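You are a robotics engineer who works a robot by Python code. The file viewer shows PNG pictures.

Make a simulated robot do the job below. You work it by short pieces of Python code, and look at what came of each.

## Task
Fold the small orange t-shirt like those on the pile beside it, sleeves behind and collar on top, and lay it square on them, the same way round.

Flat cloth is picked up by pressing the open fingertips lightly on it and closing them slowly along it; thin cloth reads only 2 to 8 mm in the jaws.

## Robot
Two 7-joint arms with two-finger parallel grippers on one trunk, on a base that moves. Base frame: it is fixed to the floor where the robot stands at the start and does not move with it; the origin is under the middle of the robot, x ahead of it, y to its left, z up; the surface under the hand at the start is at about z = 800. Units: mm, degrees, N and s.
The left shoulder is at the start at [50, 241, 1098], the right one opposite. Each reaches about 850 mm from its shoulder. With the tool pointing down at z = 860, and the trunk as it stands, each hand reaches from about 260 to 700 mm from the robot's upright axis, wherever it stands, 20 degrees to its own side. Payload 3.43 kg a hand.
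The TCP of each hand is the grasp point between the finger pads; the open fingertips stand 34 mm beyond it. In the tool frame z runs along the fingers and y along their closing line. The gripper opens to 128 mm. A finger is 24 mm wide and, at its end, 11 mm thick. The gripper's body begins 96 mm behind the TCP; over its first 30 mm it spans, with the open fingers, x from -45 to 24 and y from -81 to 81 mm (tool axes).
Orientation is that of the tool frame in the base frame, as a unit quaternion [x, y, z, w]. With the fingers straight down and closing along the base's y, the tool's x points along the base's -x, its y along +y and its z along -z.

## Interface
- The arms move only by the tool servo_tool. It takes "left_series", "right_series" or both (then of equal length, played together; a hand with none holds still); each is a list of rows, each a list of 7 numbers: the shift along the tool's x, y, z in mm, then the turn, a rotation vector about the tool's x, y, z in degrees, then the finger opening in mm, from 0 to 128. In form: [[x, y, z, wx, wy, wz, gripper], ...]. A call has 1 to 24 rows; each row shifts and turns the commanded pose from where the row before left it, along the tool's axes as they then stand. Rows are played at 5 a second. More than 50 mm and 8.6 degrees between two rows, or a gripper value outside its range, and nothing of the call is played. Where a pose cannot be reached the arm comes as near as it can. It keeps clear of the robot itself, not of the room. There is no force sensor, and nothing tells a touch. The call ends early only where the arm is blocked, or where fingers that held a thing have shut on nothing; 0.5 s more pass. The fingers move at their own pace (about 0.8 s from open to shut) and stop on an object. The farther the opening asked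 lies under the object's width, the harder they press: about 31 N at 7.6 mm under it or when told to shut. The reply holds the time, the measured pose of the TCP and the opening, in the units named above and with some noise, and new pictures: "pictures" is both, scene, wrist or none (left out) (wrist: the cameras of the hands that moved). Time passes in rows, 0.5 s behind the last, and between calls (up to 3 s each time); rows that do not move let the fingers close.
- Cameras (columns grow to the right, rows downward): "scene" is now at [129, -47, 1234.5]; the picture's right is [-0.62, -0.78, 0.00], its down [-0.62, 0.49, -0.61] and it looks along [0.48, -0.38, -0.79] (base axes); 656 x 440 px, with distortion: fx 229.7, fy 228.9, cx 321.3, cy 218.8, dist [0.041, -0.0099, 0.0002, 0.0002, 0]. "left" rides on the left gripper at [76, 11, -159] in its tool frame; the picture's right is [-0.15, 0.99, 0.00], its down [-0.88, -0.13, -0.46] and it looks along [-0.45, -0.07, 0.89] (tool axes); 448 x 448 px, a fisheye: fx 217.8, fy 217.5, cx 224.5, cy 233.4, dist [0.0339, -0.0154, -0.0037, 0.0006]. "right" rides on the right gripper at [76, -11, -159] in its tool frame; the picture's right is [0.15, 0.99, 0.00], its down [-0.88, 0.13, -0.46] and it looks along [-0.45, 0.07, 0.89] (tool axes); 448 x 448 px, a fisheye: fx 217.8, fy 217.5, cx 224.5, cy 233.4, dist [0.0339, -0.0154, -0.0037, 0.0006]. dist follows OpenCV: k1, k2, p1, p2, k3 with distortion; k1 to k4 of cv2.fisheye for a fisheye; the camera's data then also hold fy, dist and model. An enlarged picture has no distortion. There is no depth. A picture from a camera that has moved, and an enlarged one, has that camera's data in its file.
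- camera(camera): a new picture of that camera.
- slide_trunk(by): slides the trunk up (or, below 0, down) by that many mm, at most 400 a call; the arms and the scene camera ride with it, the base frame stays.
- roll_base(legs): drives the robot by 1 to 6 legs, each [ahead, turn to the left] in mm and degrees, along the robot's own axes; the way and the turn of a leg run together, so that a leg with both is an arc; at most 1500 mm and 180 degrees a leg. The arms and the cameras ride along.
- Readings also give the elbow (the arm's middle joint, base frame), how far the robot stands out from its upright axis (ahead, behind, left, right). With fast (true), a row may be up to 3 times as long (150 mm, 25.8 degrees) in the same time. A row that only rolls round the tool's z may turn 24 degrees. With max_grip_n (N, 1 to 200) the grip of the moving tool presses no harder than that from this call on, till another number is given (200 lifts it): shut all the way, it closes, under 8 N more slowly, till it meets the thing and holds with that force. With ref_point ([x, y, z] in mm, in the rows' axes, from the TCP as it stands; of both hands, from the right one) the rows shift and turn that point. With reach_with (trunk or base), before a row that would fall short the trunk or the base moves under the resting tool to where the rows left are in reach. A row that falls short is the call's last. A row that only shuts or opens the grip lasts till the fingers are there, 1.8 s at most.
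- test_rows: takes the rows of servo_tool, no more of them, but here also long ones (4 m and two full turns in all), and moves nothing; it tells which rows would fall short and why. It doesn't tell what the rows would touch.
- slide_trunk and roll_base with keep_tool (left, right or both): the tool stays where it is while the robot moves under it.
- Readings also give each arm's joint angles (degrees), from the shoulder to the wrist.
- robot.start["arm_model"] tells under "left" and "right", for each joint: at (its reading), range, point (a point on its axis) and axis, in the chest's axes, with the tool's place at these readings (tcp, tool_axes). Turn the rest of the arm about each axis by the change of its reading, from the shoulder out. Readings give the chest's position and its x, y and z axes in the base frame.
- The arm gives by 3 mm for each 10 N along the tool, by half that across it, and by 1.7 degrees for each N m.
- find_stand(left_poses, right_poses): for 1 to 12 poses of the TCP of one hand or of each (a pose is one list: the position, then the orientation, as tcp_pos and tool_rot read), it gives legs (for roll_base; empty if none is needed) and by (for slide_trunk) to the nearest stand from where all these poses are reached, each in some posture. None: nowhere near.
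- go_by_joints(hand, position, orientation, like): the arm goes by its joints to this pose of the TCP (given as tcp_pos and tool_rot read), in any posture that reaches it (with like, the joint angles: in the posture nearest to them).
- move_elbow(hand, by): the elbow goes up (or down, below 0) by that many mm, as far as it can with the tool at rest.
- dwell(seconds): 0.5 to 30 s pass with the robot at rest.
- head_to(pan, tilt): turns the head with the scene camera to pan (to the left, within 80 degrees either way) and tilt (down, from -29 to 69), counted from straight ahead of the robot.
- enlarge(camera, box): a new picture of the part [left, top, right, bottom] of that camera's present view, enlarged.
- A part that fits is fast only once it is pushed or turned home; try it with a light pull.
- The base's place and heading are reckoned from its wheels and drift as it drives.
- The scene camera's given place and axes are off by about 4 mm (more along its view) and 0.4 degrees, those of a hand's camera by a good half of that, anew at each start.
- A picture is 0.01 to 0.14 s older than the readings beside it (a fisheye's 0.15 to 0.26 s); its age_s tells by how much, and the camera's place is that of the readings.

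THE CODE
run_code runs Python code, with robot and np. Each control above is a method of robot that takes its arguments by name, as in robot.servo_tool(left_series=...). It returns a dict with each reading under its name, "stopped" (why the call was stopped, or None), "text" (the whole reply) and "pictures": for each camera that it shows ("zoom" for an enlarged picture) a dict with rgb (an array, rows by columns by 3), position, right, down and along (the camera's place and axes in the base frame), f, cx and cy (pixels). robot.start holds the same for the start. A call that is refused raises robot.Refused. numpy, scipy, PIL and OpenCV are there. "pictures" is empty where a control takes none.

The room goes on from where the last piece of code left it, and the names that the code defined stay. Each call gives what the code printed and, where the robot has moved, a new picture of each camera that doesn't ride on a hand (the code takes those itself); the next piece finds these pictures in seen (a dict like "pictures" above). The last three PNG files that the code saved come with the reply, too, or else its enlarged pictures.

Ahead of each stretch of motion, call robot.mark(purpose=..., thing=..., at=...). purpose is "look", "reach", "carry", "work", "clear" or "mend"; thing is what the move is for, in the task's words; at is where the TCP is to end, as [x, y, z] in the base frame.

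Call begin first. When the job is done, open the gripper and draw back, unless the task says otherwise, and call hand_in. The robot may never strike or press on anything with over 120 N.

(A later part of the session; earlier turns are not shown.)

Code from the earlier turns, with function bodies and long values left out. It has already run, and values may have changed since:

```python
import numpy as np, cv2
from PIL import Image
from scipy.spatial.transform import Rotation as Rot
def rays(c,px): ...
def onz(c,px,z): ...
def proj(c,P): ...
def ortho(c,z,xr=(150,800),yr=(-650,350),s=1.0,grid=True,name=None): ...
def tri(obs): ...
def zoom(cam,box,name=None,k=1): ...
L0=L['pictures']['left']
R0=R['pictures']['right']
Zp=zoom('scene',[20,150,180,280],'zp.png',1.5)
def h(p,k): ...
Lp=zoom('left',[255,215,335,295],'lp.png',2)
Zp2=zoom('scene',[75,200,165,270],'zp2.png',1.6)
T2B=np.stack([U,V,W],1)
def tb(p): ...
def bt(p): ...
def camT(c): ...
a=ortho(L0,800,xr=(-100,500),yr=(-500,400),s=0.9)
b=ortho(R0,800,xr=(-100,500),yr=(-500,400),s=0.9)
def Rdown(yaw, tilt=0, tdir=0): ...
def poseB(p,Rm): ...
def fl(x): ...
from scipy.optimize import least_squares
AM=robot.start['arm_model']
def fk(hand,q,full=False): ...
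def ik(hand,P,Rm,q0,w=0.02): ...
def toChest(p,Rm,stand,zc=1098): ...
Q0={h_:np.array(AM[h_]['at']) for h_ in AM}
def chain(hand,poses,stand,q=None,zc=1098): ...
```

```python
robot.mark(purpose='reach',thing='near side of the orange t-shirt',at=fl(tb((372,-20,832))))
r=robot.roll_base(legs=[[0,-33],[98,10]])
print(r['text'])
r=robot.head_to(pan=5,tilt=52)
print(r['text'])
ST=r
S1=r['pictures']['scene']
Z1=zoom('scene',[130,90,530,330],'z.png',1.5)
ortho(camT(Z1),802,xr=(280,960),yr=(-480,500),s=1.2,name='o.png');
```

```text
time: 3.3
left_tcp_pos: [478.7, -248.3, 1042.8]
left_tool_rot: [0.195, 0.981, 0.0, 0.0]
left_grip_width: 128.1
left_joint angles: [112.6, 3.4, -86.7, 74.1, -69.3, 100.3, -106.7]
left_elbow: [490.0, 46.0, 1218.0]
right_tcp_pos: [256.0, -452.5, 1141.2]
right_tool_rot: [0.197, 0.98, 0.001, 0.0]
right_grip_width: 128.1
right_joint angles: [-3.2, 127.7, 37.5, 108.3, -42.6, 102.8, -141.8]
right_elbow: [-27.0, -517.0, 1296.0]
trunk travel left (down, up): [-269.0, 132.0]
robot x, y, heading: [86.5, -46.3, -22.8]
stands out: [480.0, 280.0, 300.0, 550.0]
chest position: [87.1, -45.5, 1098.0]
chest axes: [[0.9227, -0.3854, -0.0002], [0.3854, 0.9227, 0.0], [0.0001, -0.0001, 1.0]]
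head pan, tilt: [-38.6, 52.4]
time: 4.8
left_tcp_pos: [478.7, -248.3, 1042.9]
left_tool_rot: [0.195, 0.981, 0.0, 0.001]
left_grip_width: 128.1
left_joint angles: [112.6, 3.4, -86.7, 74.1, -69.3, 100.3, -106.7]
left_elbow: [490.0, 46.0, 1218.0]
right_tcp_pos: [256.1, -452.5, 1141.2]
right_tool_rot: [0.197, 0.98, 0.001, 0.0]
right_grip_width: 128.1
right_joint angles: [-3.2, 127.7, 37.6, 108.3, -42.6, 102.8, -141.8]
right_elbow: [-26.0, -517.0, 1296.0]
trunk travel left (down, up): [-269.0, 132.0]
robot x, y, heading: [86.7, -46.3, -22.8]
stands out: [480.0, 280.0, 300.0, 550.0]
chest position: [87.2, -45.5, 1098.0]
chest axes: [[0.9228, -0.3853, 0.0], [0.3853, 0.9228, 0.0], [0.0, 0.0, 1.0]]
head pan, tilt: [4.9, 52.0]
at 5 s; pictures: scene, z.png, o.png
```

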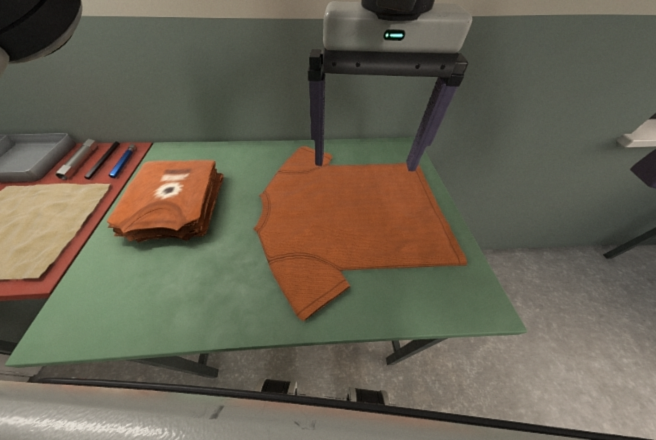

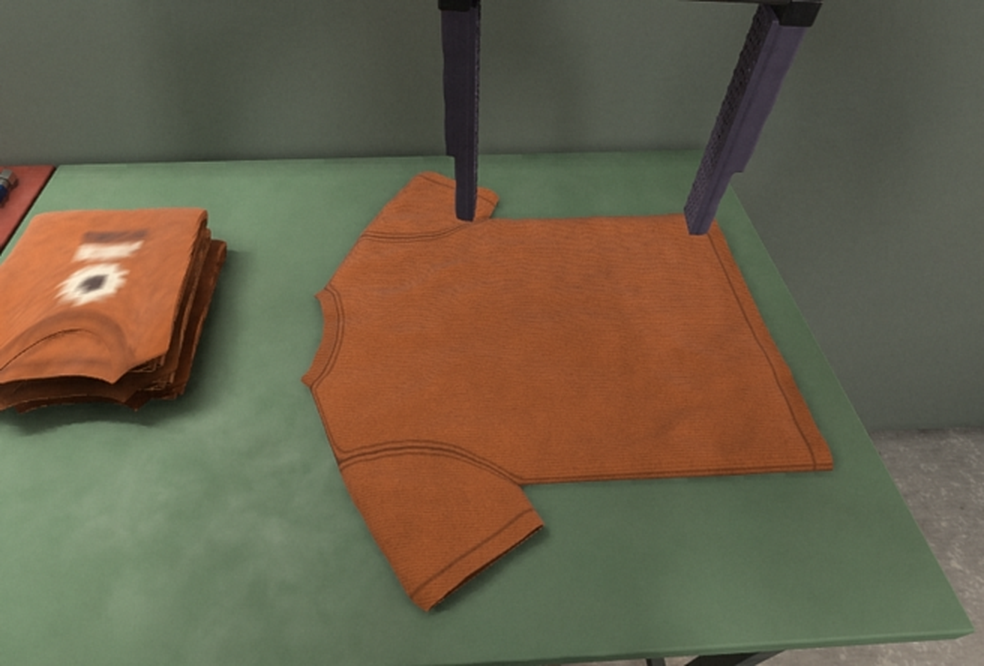

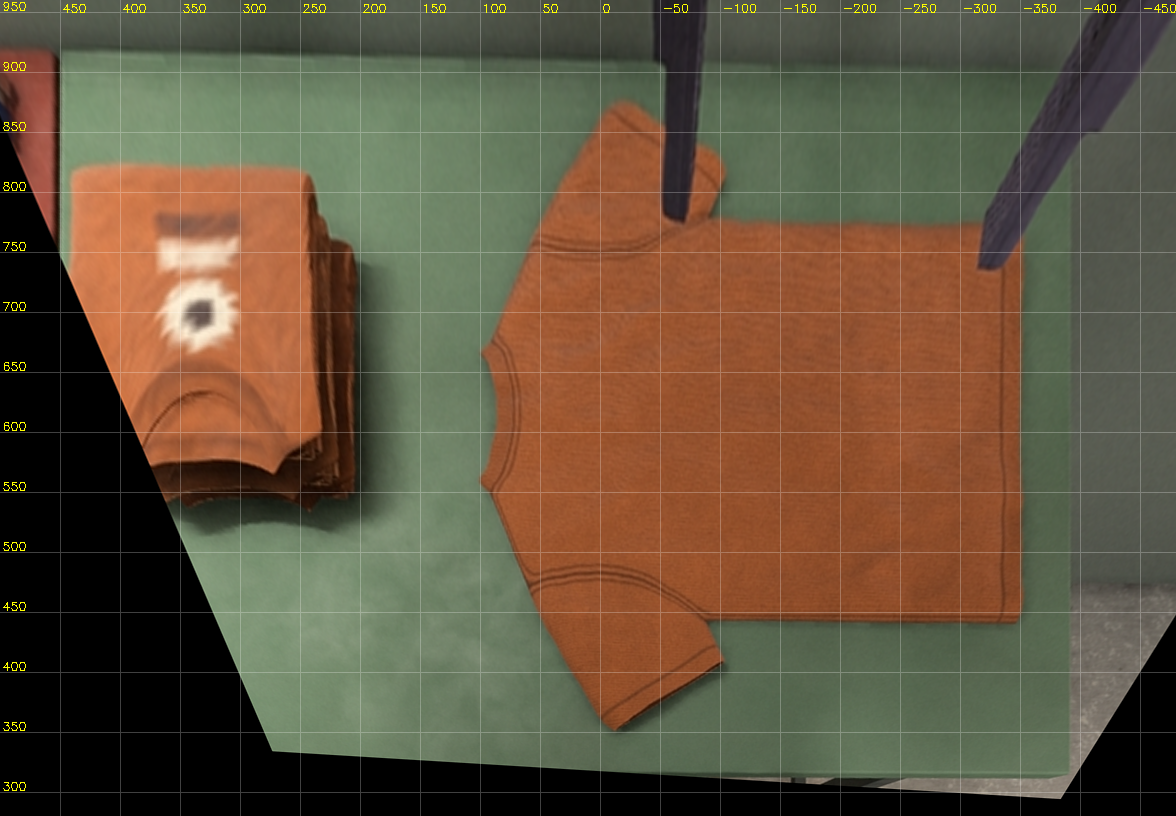

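```python
from scipy.spatial.transform import Slerp
CMD={}
def meas(r,hd):
    return bt(r[hd+'_tcp_pos']),T2B.T@Rot.from_quat(r[hd+'_tool_rot']).as_matrix()
def sync(r,hands=('left','right')):
    for hd in hands:
        p,Rm=meas(r,hd);CMD[hd]=(p,Rm,CMD[hd][2] if hd in CMD else 128.)
def rows_from(start,poses):
    p,Rm=start[0],start[1];out=[]
    for q,Rq,g in poses:
        out.append(fl(list(Rm.T@(np.array(q)-p))+list(Rot.from_matrix(Rm.T@Rq).as_rotvec(degrees=True))+[g]));p,Rm=np.array(q,float),Rq
    return out
def ease(n):
    t=np.arange(1,n+1)/n; return 0.5*t+0.5*(1-np.cos(np.pi*t))/2
def seg(a,b,n,e=True):
    ts=ease(n) if e else np.arange(1,n+1)/n
    rv=Rot.from_matrix(a[1].T@b[1]).as_rotvec()
    return [(np.array(a[0])+(np.array(b[0])-a[0])*t,a[1]@Rot.from_rotvec(rv*t).as_matrix(),a[2]+(b[2]-a[2])*t) for t in ts]
def report(r):
    print('t',r['time'],'stopped',r['stopped'],'chest',bt(r['chest position']))
    for hd in ('left','right'):
        p,Rm=meas(r,hd)
        print(hd,p,'err',p-CMD[hd][0],'ang %.1f'%np.degrees(Rot.from_matrix(Rm.T@CMD[hd][1]).magnitude()),'grip',r[hd+'_grip_width'],np.array(r[hd+'_joint angles']).round())
def play(left=None,right=None,pictures='none',**kw):
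    global ST
    a={}
    if left: a['left_series']=rows_from(CMD['left'],left)
    if right: a['right_series']=rows_from(CMD['right'],right)
    if pictures!='none': a['pictures']=pictures
    r=robot.servo_tool(**a,**kw);ST=r
    if left: CMD['left']=left[-1]
    if right: CMD['right']=right[-1]
    report(r)
    if r['stopped']: print(r['text'])
    return r
def test(left=None,right=None):
    a={}
    if left: a['left_series']=rows_from(CMD['left'],left)
    if right: a['right_series']=rows_from(CMD['right'],right)
    print(robot.test_rows(**a)['text'])
def P_(p,Rm,g): return (np.array(p,float),Rm,float(g))
def stand(r):
    c=bt(r['chest position']);return (c[0],c[1],r['robot x, y, heading'][2]+14.3)
sync(ST);print(CMD,stand(ST))
axN=np.array([0.845,0.535,0])   # near sleeve axis, cuff -> shoulder
cuffN=np.array([378,-54,0.])
Lh=P_(cuffN+axN*17+[0,0,900],Rdown(122),46)
Rh=P_((459,-333,900),Rdown(-90),42)
test(left=seg(CMD['left'],Lh,12)+[P_(Lh[0]-[0,0,68],Lh[1],46),P_((520,-35,950),Rdown(90,10,180),0),P_((630,-35,845),Rdown(58,25,180),0)])
test(right=seg(CMD['right'],Rh,12)+[P_(Rh[0]-[0,0,68],Rh[1],46),P_((520,-333,875),Rdown(-90,10,180),0),P_((565,-333,845),Rdown(-90,25,180),0)])
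chain('right',[(Rh[0],Rh[1])],stand(ST),q=np.array([100,40,-95,115,-75,85,-40.]))
```

```text
{'left': (array([ 525.2, -122.4, 1042.9]), array([[-1. ,  0.1,  0. ],
       [ 0.1,  1. ,  0. ],
       [-0. ,  0. , -1. ]]), 128.0), 'right': (array([ 359.9, -375.2, 1141.2]), array([[-1. ,  0.1, -0. ],
       [ 0.1,  1. ,  0. ],
       [ 0. ,  0. , -1. ]]), 128.0)} (np.float64(95.73662685756382), np.float64(-22.55190186958938), -8.5)
every row is in reach
right hand would fall short: row 15 (row 15: joint 1, 2 at its end (1 is at the shoulder); short by 40.0 mm and 11.0 degrees; another posture of the arm reaches the last pose; with reach_with the robot looks for a place from which the rows are in reach)
right [ 459. -333.  900.] err 0.0 [103.  58. -98. 116. -83.  90. -41.] elb [ 226. -495.   37.]
at 5 s; pictures: scene
```

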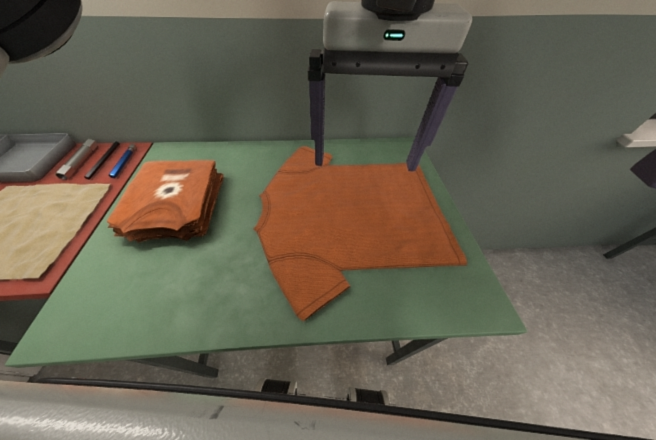

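```python
robot.mark(purpose='reach',thing='near sleeve of the t-shirt',at=fl(tb(Lh[0])))
r=play(left=seg(CMD['left'],Lh,21))
robot.mark(purpose='reach',thing='near hem corner of the t-shirt',at=fl(tb((459,-333,915))))
pp=fl(poseB((459,-333,915),Rdown(-90)))
r=robot.go_by_joints(hand='right',position=pp[:3],orientation=pp[3:],like=[103,58,-98,116,-83,90,-41]);ST=r
print(r['text']);sync(r,('right',))
L1=robot.camera(camera='left')['pictures']['left'];R1=robot.camera(camera='right')['pictures']['right']
Image.fromarray(L1['rgb']).resize((896,896),Image.LANCZOS).save('l.png');Image.fromarray(R1['rgb']).resize((896,896),Image.LANCZOS).save('r.png')
```

```text
t 9.8 stopped None chest [  95.7  -22.6 1097.6]
left [392.  -44.7 899.9] err [-0.4  0.2 -0.1] ang 0.3 grip 45.1 [ 119.   15. -108.  122.  -70.   68.   49.]
right [ 359.9 -375.2 1141.2] err [0. 0. 0.] ang 0.0 grip 128.1 [  -3.  128.   38.  108.  -42.  103. -142.]
time: 14.2
left_tcp_pos: [369.1, -140.2, 900.1]
left_tool_rot: [0.806, -0.592, 0.001, 0.0]
left_grip_width: 45.1
left_joint angles: [119.6, 14.7, -108.0, 121.7, -69.4, 67.9, 48.5]
left_elbow: [497.0, 110.0, 1243.0]
right_tcp_pos: [362.5, -435.9, 914.7]
right_tool_rot: [0.789, 0.614, 0.0, 0.0]
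right_grip_width: 128.1
right_joint angles: [104.4, 58.4, -97.2, 115.7, -81.0, 91.4, -41.6]
right_elbow: [103.0, -589.0, 1140.0]
trunk travel left (down, up): [-269.0, 132.0]
robot x, y, heading: [86.7, -46.3, -22.8]
stands out: [490.0, 280.0, 370.0, 560.0]
chest position: [87.2, -45.5, 1098.0]
chest axes: [[0.9228, -0.3853, 0.0], [0.3853, 0.9228, -0.0001], [0.0001, 0.0001, 1.0]]
head pan, tilt: [4.9, 52.0]
at 14 s; pictures: scene, l.png, r.png
```

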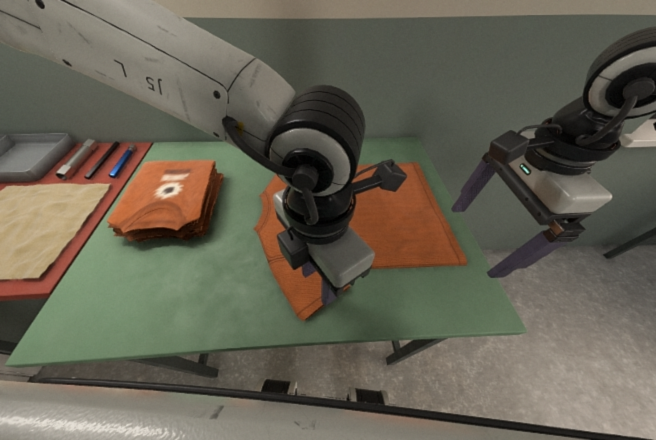

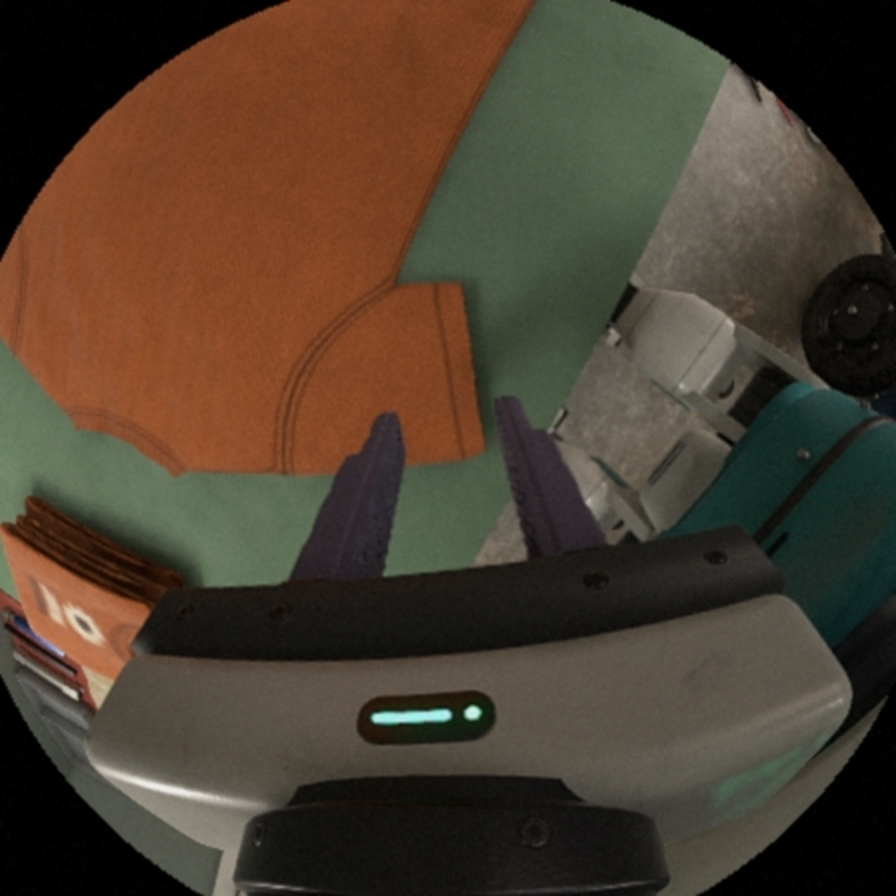

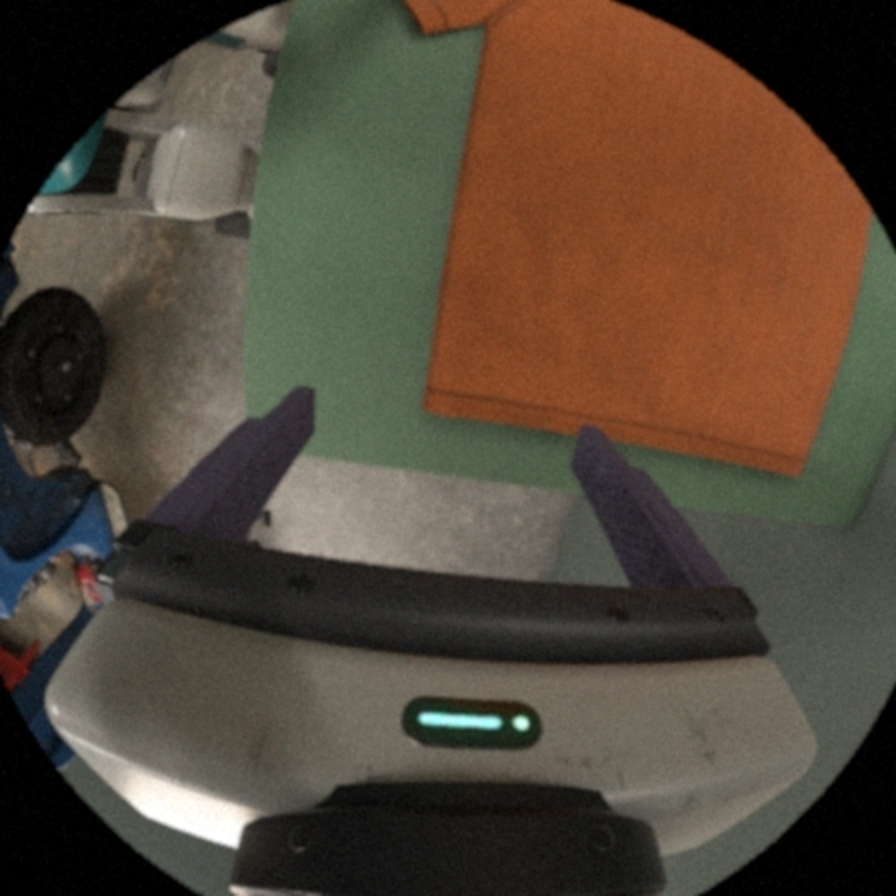

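```python
D={'slB':[(L1,h((461,283),2)),(R1,h((423,35),2)),(Z1,h((544,526),1.5))],
'arm':[(L1,h((397,283),2)),(R1,h((486,24),2)),(Z1,h((523,485),1.5))],
'slT':[(L1,h((485,452),2)),(Z1,h((427,611),1.5))],
'hemN':[(R1,h((424,411),2)),(Z1,h((832,468),1.5))],
'colN':[(L1,h((179,477),2)),(Z1,h((302,379),1.5))]}
for k,o in D.items():
    P,e=tri(o);print(k,bt(P),e)
a=ortho(camT(L1),802,xr=(300,560),yr=(-380,120),s=2);b=ortho(camT(R1),802,xr=(300,560),yr=(-380,120),s=2)
Image.fromarray(np.vstack([a,b])).save('o.png')
zoom('left',[170,120,290,260],'lz.png',2);
```

```text
slB [ 409.7 -105.2  796.6] [array([0.7, 1.2]), array([1.3, 0.1]), array([1. , 0.2])]
arm [444.9 -91.6 798.4] [array([0.3, 0.4]), array([0. , 0.2]), array([ 0. , -0.4])]
slT [352.4 -12.4 797.4] [array([-0.2,  0.1]), array([0.3, 0.2])]
hemN [ 446.  -355.8  792.3] [array([ 1. , -1.1]), array([1.9, 0.6])]
colN [561.6 100.5 796.7] [array([-1. ,  0.3]), array([0.4, 1.2])]
at 14 s; pictures: o.png, lz.png
```

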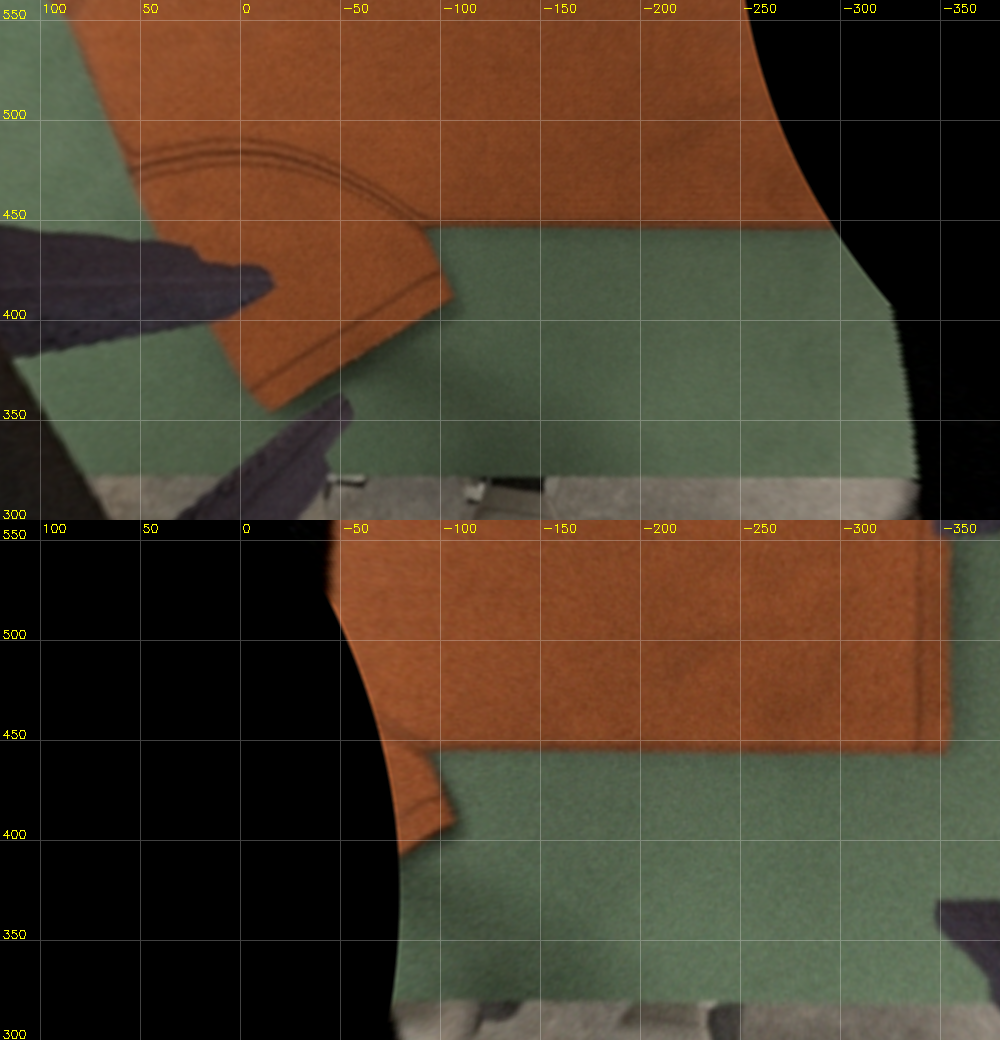

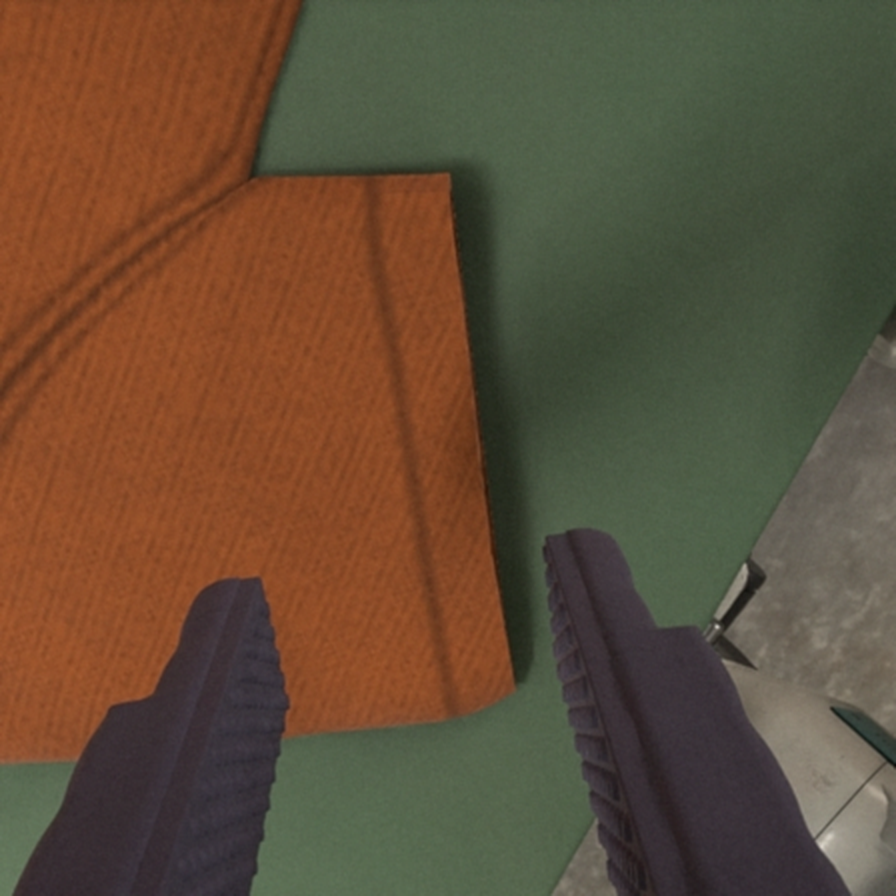

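```python
axN=np.array([0.85,0.526,0])
robot.mark(purpose='reach',thing='near sleeve and near hem corner of the t-shirt',at=fl(tb((396,-49.5,828))))
La=P_((396.3,-49.5,833),Rdown(122),45);Ra=P_((461,-338,833),Rdown(-90),42)
l=seg(CMD['left'],La,7);rr=seg(CMD['right'],Ra,7)
rr=[(p,Rm,g) for (p,Rm,_),g in zip(rr,[100,70,42,42,42,42,42])]
def dz(a,d,g=None): return (a[0]+np.array([0,0,d],float),a[1],a[2] if g is None else float(g))
l+= [dz(La,-2.5),dz(La,-5)];rr+=[dz(Ra,-2.5),dz(Ra,-5)]
r=play(left=l,right=rr)
def handzoom(box=(150,130,300,280),name='hz.png',k=1.4):
    a=zoom('left',list(box));b=zoom('right',list(box))
    im=Image.fromarray(np.hstack([a['rgb'],b['rgb']]));im.resize((int(im.width*k),int(im.height*k)),Image.LANCZOS).save(name);return a,b
handzoom();
```

```text
t 16.1 stopped None chest [  93.9  -21.7 1099.3]
left [395.5 -49.5 835.6] err [-0.8 -0.   7.6] ang 1.0 grip 45.1 [ 114.   10. -116.  120.  -80.   61.   53.]
right [ 461.6 -337.4  836. ] err [0.6 0.6 8. ] ang 0.8 grip 41.6 [  96.   59. -103.  116.  -91.   81.  -42.]
at 16 s; pictures: scene, hz.png
```

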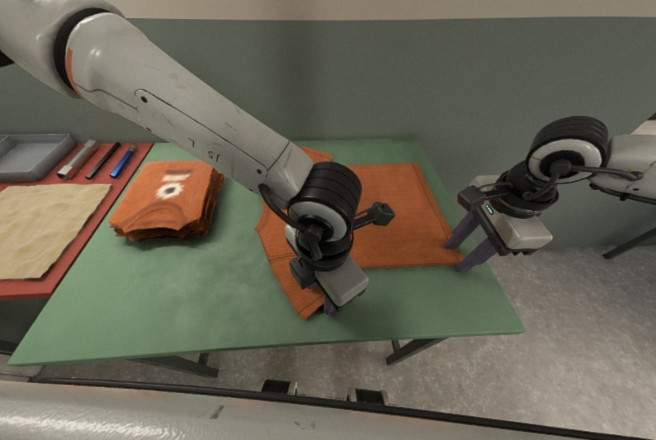

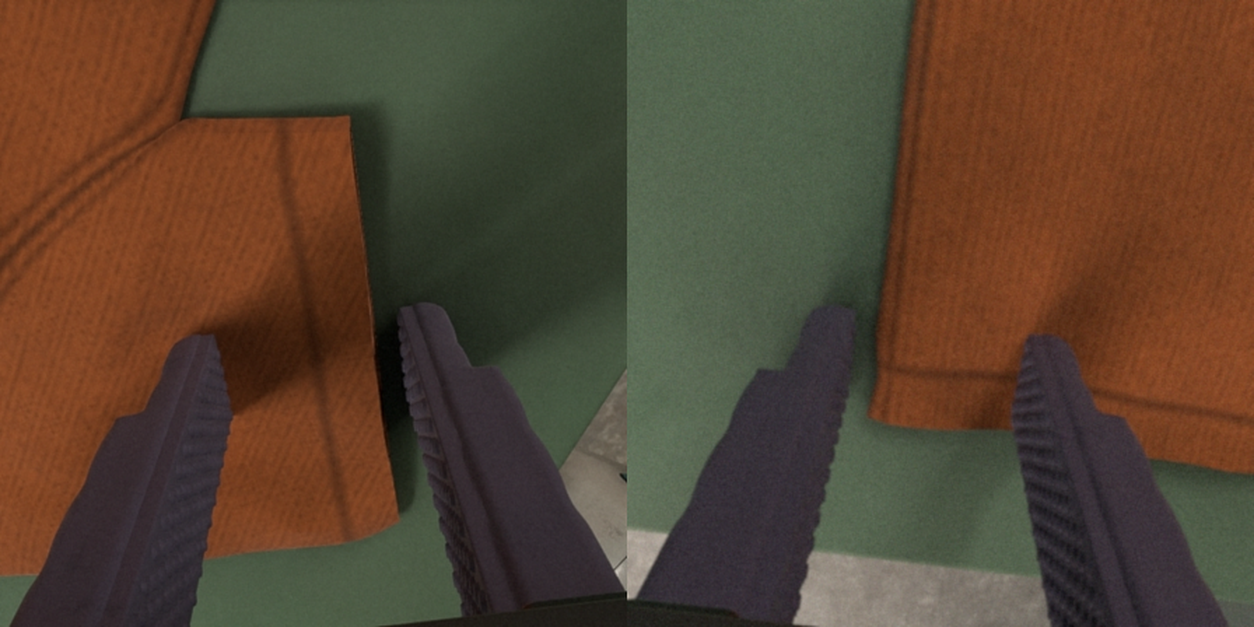

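```python
def closing(a,dirv,n=8,z=None,end=5.):
    p0=a[0].copy()
    if z is not None: p0[2]=z
    w=a[2];out=[(p0,a[1],w)]
    gs=np.linspace(w,0,n+1)
    for i in range(1,n+3):
        g=gs[min(i,n)]; gl=max(gs[min(max(i-1,0),n)],end)
        out.append((p0+np.array(dirv)*(w-gl)/2,a[1],float(g)))
    return out
r=play(left=closing(CMD['left'],axN,z=833),right=closing(CMD['right'],[1,0,0],z=833))
handzoom();
```

```text
t 19.0 stopped None chest [  94.6  -22.3 1098.8]
left [411.6 -39.7 836.3] err [-1.7 -0.7  3.3] ang 0.4 grip 5.9 [ 113.   13. -116.  120.  -79.   61.   49.]
right [ 478.9 -337.6  836.8] err [-0.6  0.4  3.8] ang 0.2 grip 3.5 [  96.   56. -102.  111.  -90.   82.  -43.]
at 19 s; pictures: scene, hz.png
```

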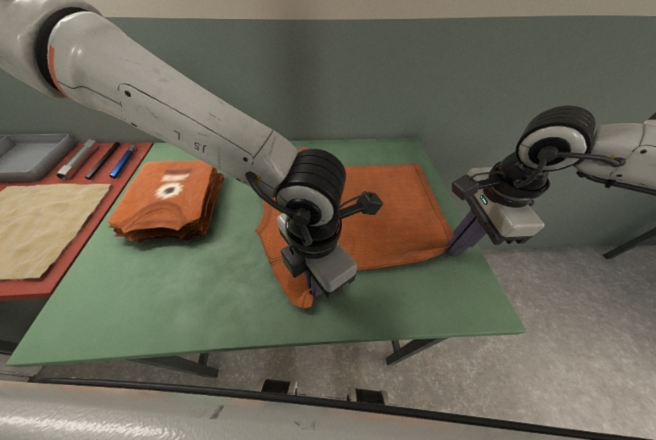

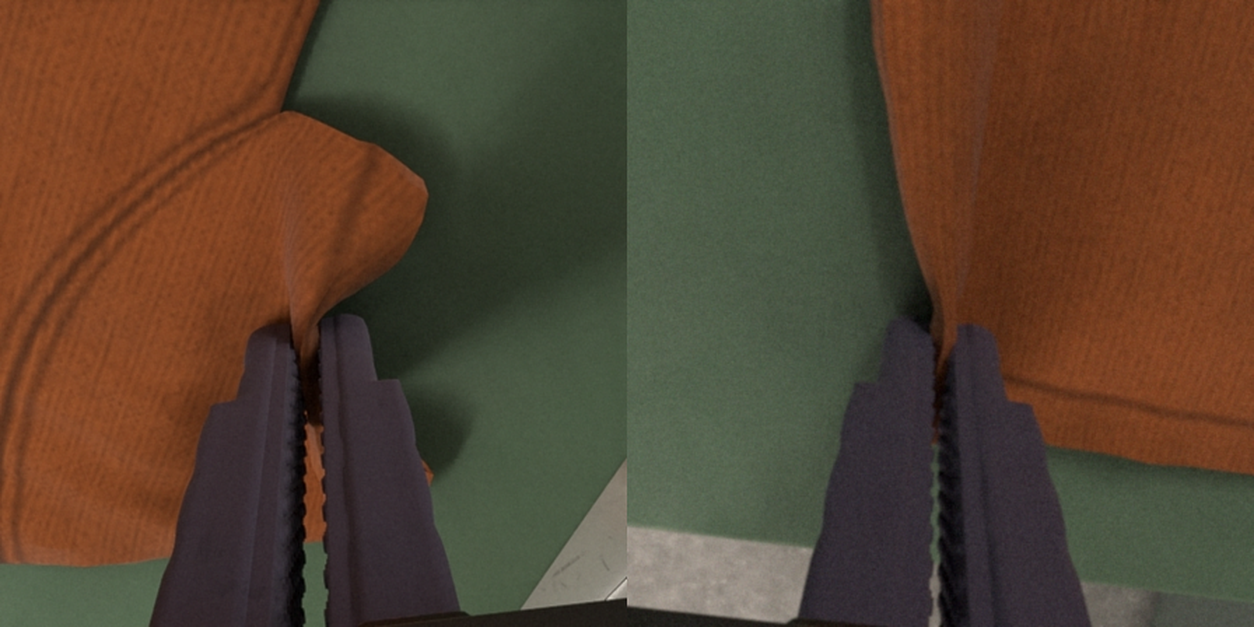

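```python
def tip(a): return a[0]+34*a[1][:,2]
def fromtip(t,Rm,g): return (np.array(t,float)-34*Rm[:,2],Rm,float(g))
def arc(a,endtip,Rend,H,n=16,g=0):
    t0=tip(a);t1=np.array(endtip,float);out=[]
    for s in ease(n):
        th=np.pi*s;f=(1-np.cos(th))/2
        t=t0+(t1-t0)*f+np.array([0,0,H*np.sin(th)])
        Rm=Rend(s) if callable(Rend) else a[1]@Rot.from_rotvec(Rot.from_matrix(a[1].T@Rend).as_rotvec()*s).as_matrix()
        out.append(fromtip(t,Rm,g))
    return out
l=arc(CMD['left'],(622,-39,822),Rdown(58,25,148),92)
rr=arc(CMD['right'],(556,-338,820),Rdown(-90,32,180),32)
test(l,rr)
robot.mark(purpose='work',thing='near side and sleeve of the t-shirt',at=fl(tb(l[-1][0])))
r=play(l,rr)
def views(k=1.3):
    a=robot.camera(camera='left')['pictures']['left'];b=robot.camera(camera='right')['pictures']['right']
    im=Image.fromarray(np.hstack([a['rgb'],b['rgb']]));im.resize((int(im.width*1.6),int(im.height*1.6)),Image.LANCZOS).save('hands.png');return a,b
a,b=views()
Z=zoom('scene',[200,110,520,330],'z.png',1.5)
```

```text
left hand would fall short: row 15, 16 (row 15: the arm is stretched; short by 8.0 mm and 2.0 degrees; no clear posture reaches the last pose from here; it does with the base 100.0 mm ahead and 0.0 to the left; it does with the tool turned by [-11.0, -10.0, 0.0] degrees about the base axes; with reach_with the robot looks for a place from which the rows are in reach)
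t 22.5 stopped None chest [  95.6  -22.6 1098.7]
left [629.3 -45.  870.6] err [-4.9  1.7 17.8] ang 4.1 grip 3.8 [  90.  -16. -109.   10.  -69.  111.  -83.]
right [ 573.  -338.   852.9] err [-1.  -0.   4.1] ang 1.3 grip 3.5 [  90.   17. -103.   39.  -73.  112.  -76.]
at 23 s; pictures: scene, hands.png, z.png
```

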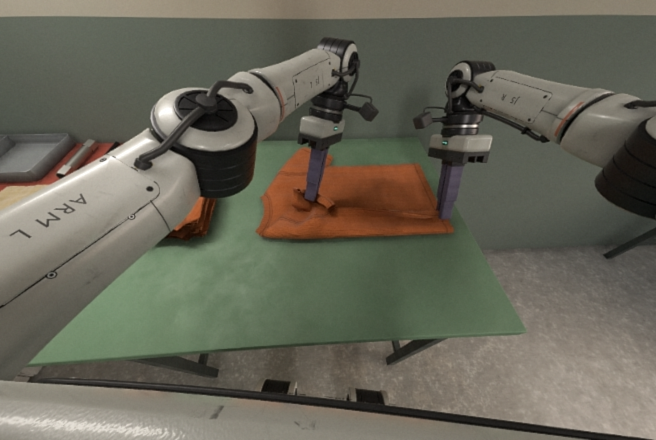

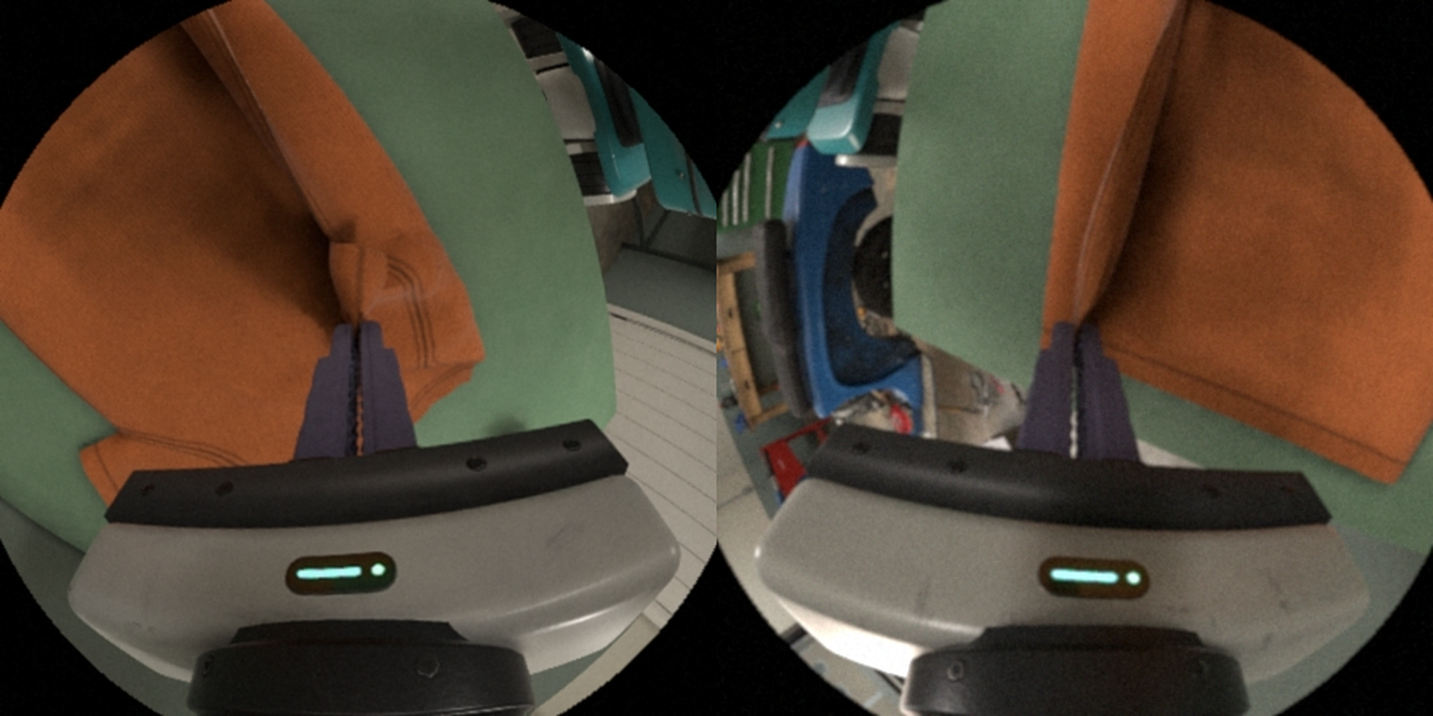

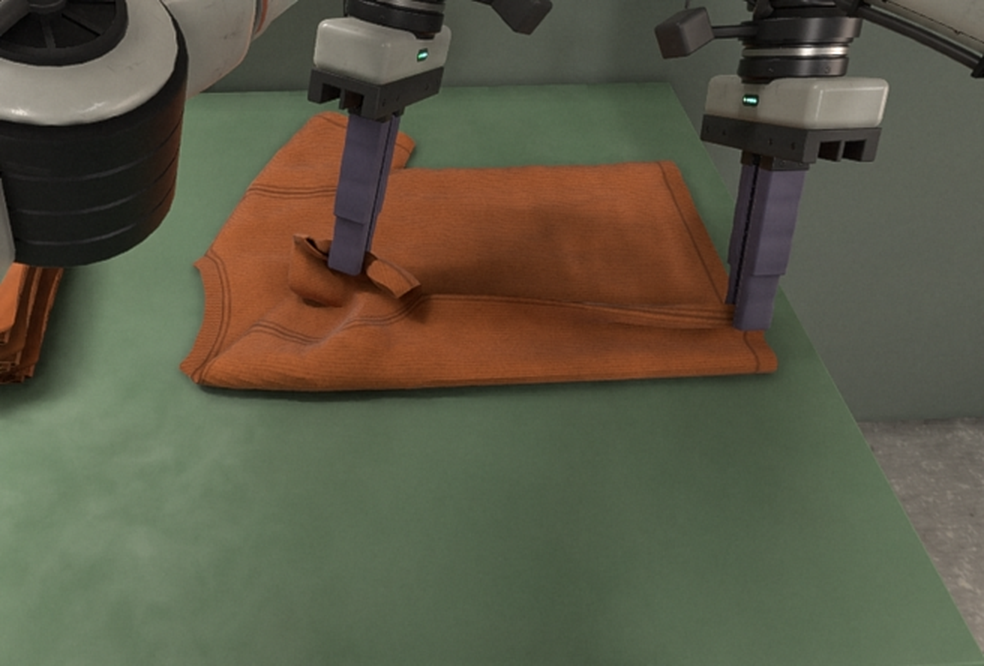

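```python
print(ST['text'])
ortho(camT(Z),806,xr=(420,900),yr=(-400,150),s=2,name='o.png')
zoom('scene',[245,165,365,255],'z.png',1.5)
zoom('left',[170,110,320,260],'lz.png',2)
for hd in CMD: print(hd,tip(meas(ST,hd)))
```

```text
time: 22.5
left_tcp_pos: [598.7, -199.0, 870.6]
left_tool_rot: [-0.396, 0.895, 0.191, -0.077]
left_grip_width: 3.8
left_joint angles: [90.5, -16.4, -108.9, 10.3, -69.2, 110.9, -83.1]
left_elbow: [455.0, -52.0, 1095.0]
left hand out of reach, approached as far as the arm can: row 15 (row 15: the arm is stretched; short by 8.0 mm and 2.0 degrees)
right_tcp_pos: [471.8, -469.1, 852.9]
right_tool_rot: [0.762, 0.591, -0.162, -0.209]
right_grip_width: 3.5
right_joint angles: [90.0, 17.0, -102.9, 38.6, -73.0, 111.9, -76.5]
right_elbow: [291.0, -470.0, 1094.0]
left joints allow a turn about the tool's z of: [90.0, -20.0]
right joints allow a turn about the tool's z of: [250.0, -90.0]
trunk travel left (down, up): [-269.0, 132.0]
robot x, y, heading: [86.7, -46.3, -22.8]
stands out: [690.0, 280.0, 300.0, 380.0]
chest position: [87.1, -45.5, 1098.7]
chest axes: [[0.9228, -0.3853, 0.0001], [0.3853, 0.9228, -0.0001], [0.0, 0.0001, 1.0]]
head pan, tilt: [4.9, 52.0]
left [617.4 -38.1 839.5]
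right [ 555.7 -338.   823.7]
at 23 s; pictures: o.png, z.png, lz.png
```

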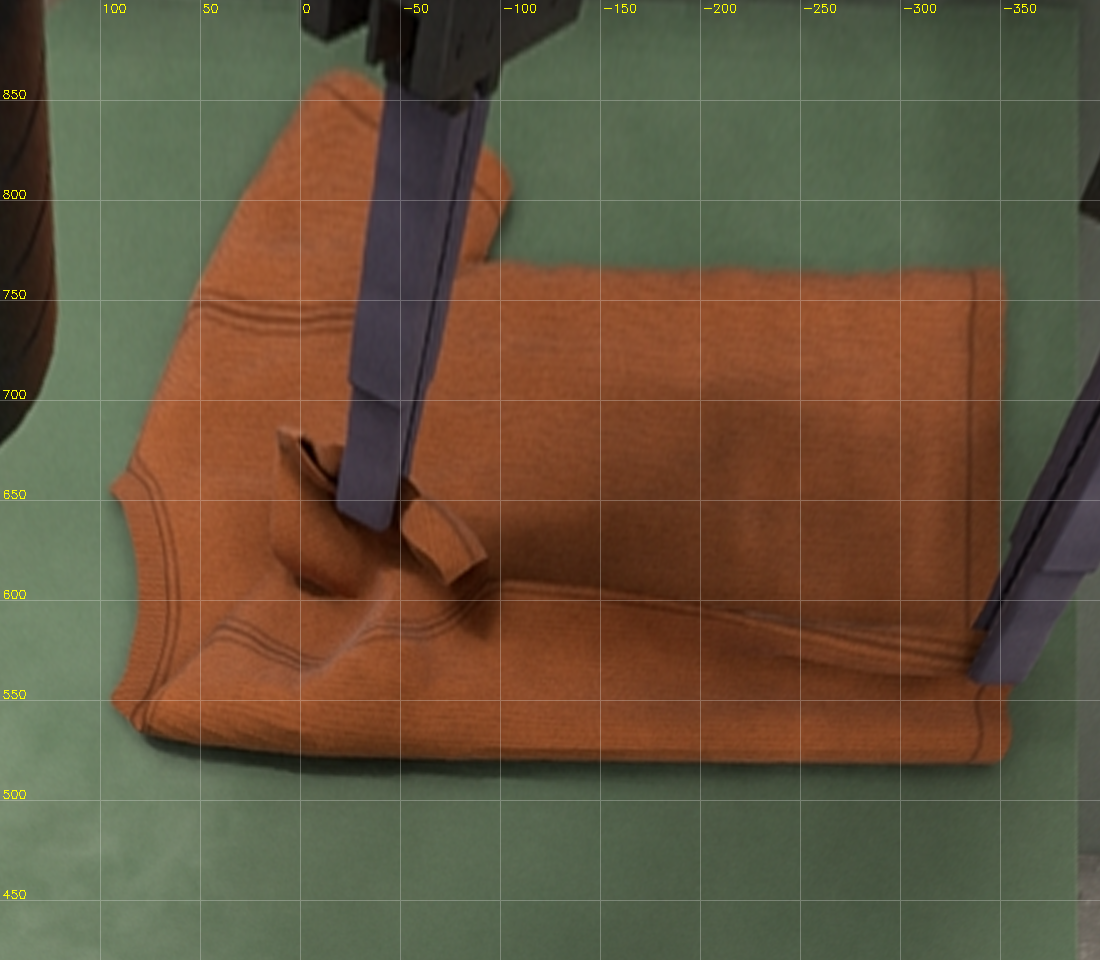

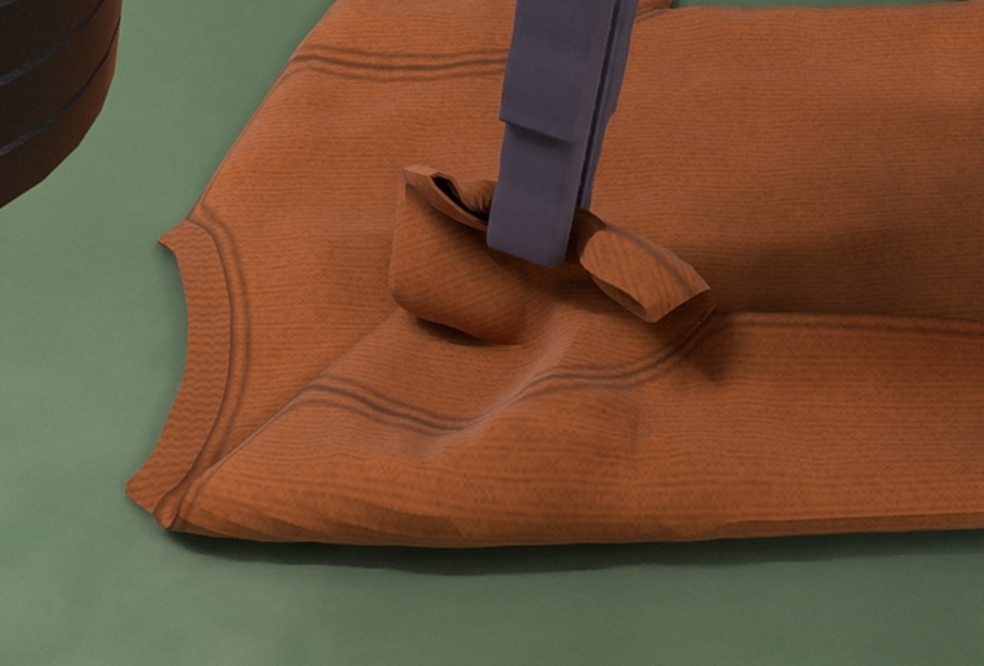

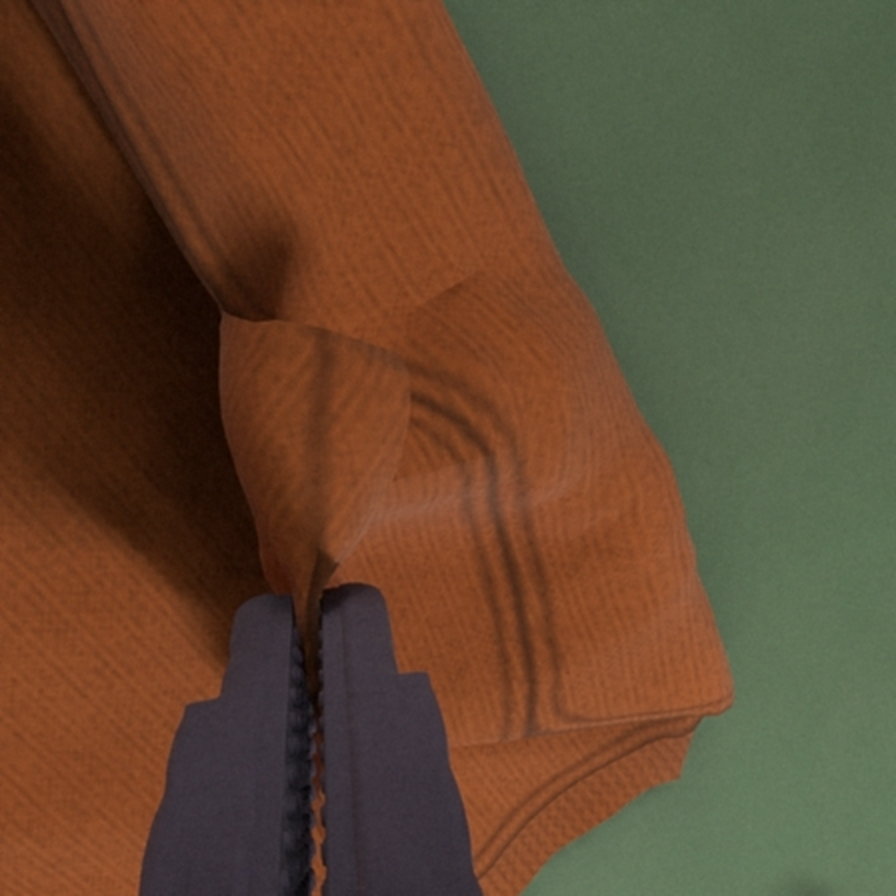

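```python
sync(ST)
CMD['left']=(CMD['left'][0],CMD['left'][1],0.);CMD['right']=(CMD['right'][0],CMD['right'][1],0.)
d=np.array([0.85,-0.526,0]);t=np.array([621,-40,822.])
l=seg(CMD['left'],fromtip(t,Rdown(58,18,148),0),3)
l+=[fromtip(t+d*s+[0,0,z],Rdown(58,ti,148),g) for s,z,ti,g in [(0,0,18,16),(3,-1,16,26),(9,-2,12,26),(20,-3,8,26),(32,-3,4,26),(44,-3,0,26),(54,2,0,26),(60,20,0,26),(62,50,0,26),(62,75,0,26)]]
t=np.array([557,-338,821.]);d=np.array([1.,0,0])
rr=seg(CMD['right'],fromtip(t,Rdown(-90,28,180),0),3)
rr+=[fromtip(t+d*s+[0,0,z],Rdown(-90,ti,180),g) for s,z,ti,g in [(0,0,26,16),(3,-1,22,26),(9,-2,17,26),(19,-3,12,26),(30,-3,6,26),(41,-3,0,26),(51,2,0,26),(60,20,0,26),(68,50,0,26),(75,75,0,26)]]
def ok(l=None,rr=None):
    a={}
    if l: a['left_series']=rows_from(CMD['left'],l)
    if rr: a['right_series']=rows_from(CMD['right'],rr)
    t=robot.test_rows(**a)['text'];print(t);return 'every row is in reach' in t
if ok(l,rr):
    robot.mark(purpose='clear',thing='near flap of the t-shirt',at=fl(tb(l[-1][0])))
    r=play(l,rr)
    a,b=views()
    Z=zoom('scene',[200,110,520,330],'z.png',1.5)
    ortho(camT(Z),806,xr=(420,900),yr=(-400,150),s=2,name='o.png')
```

```text
every row is in reach
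t 25.6 stopped None chest [  95.9  -22.7 1098.3]
left [673.5 -73.7 931.5] err [-0.2 -1.1  0.5] ang 0.4 grip 25.5 [ 104.    2. -104.   49.  -71.   88.  -69.]
right [ 632.2 -338.3  929.7] err [ 0.2 -0.3 -0.3] ang 0.3 grip 26.2 [102.  32. -99.  67. -80.  92. -64.]
at 26 s; pictures: scene, hands.png, z.png, o.png
```

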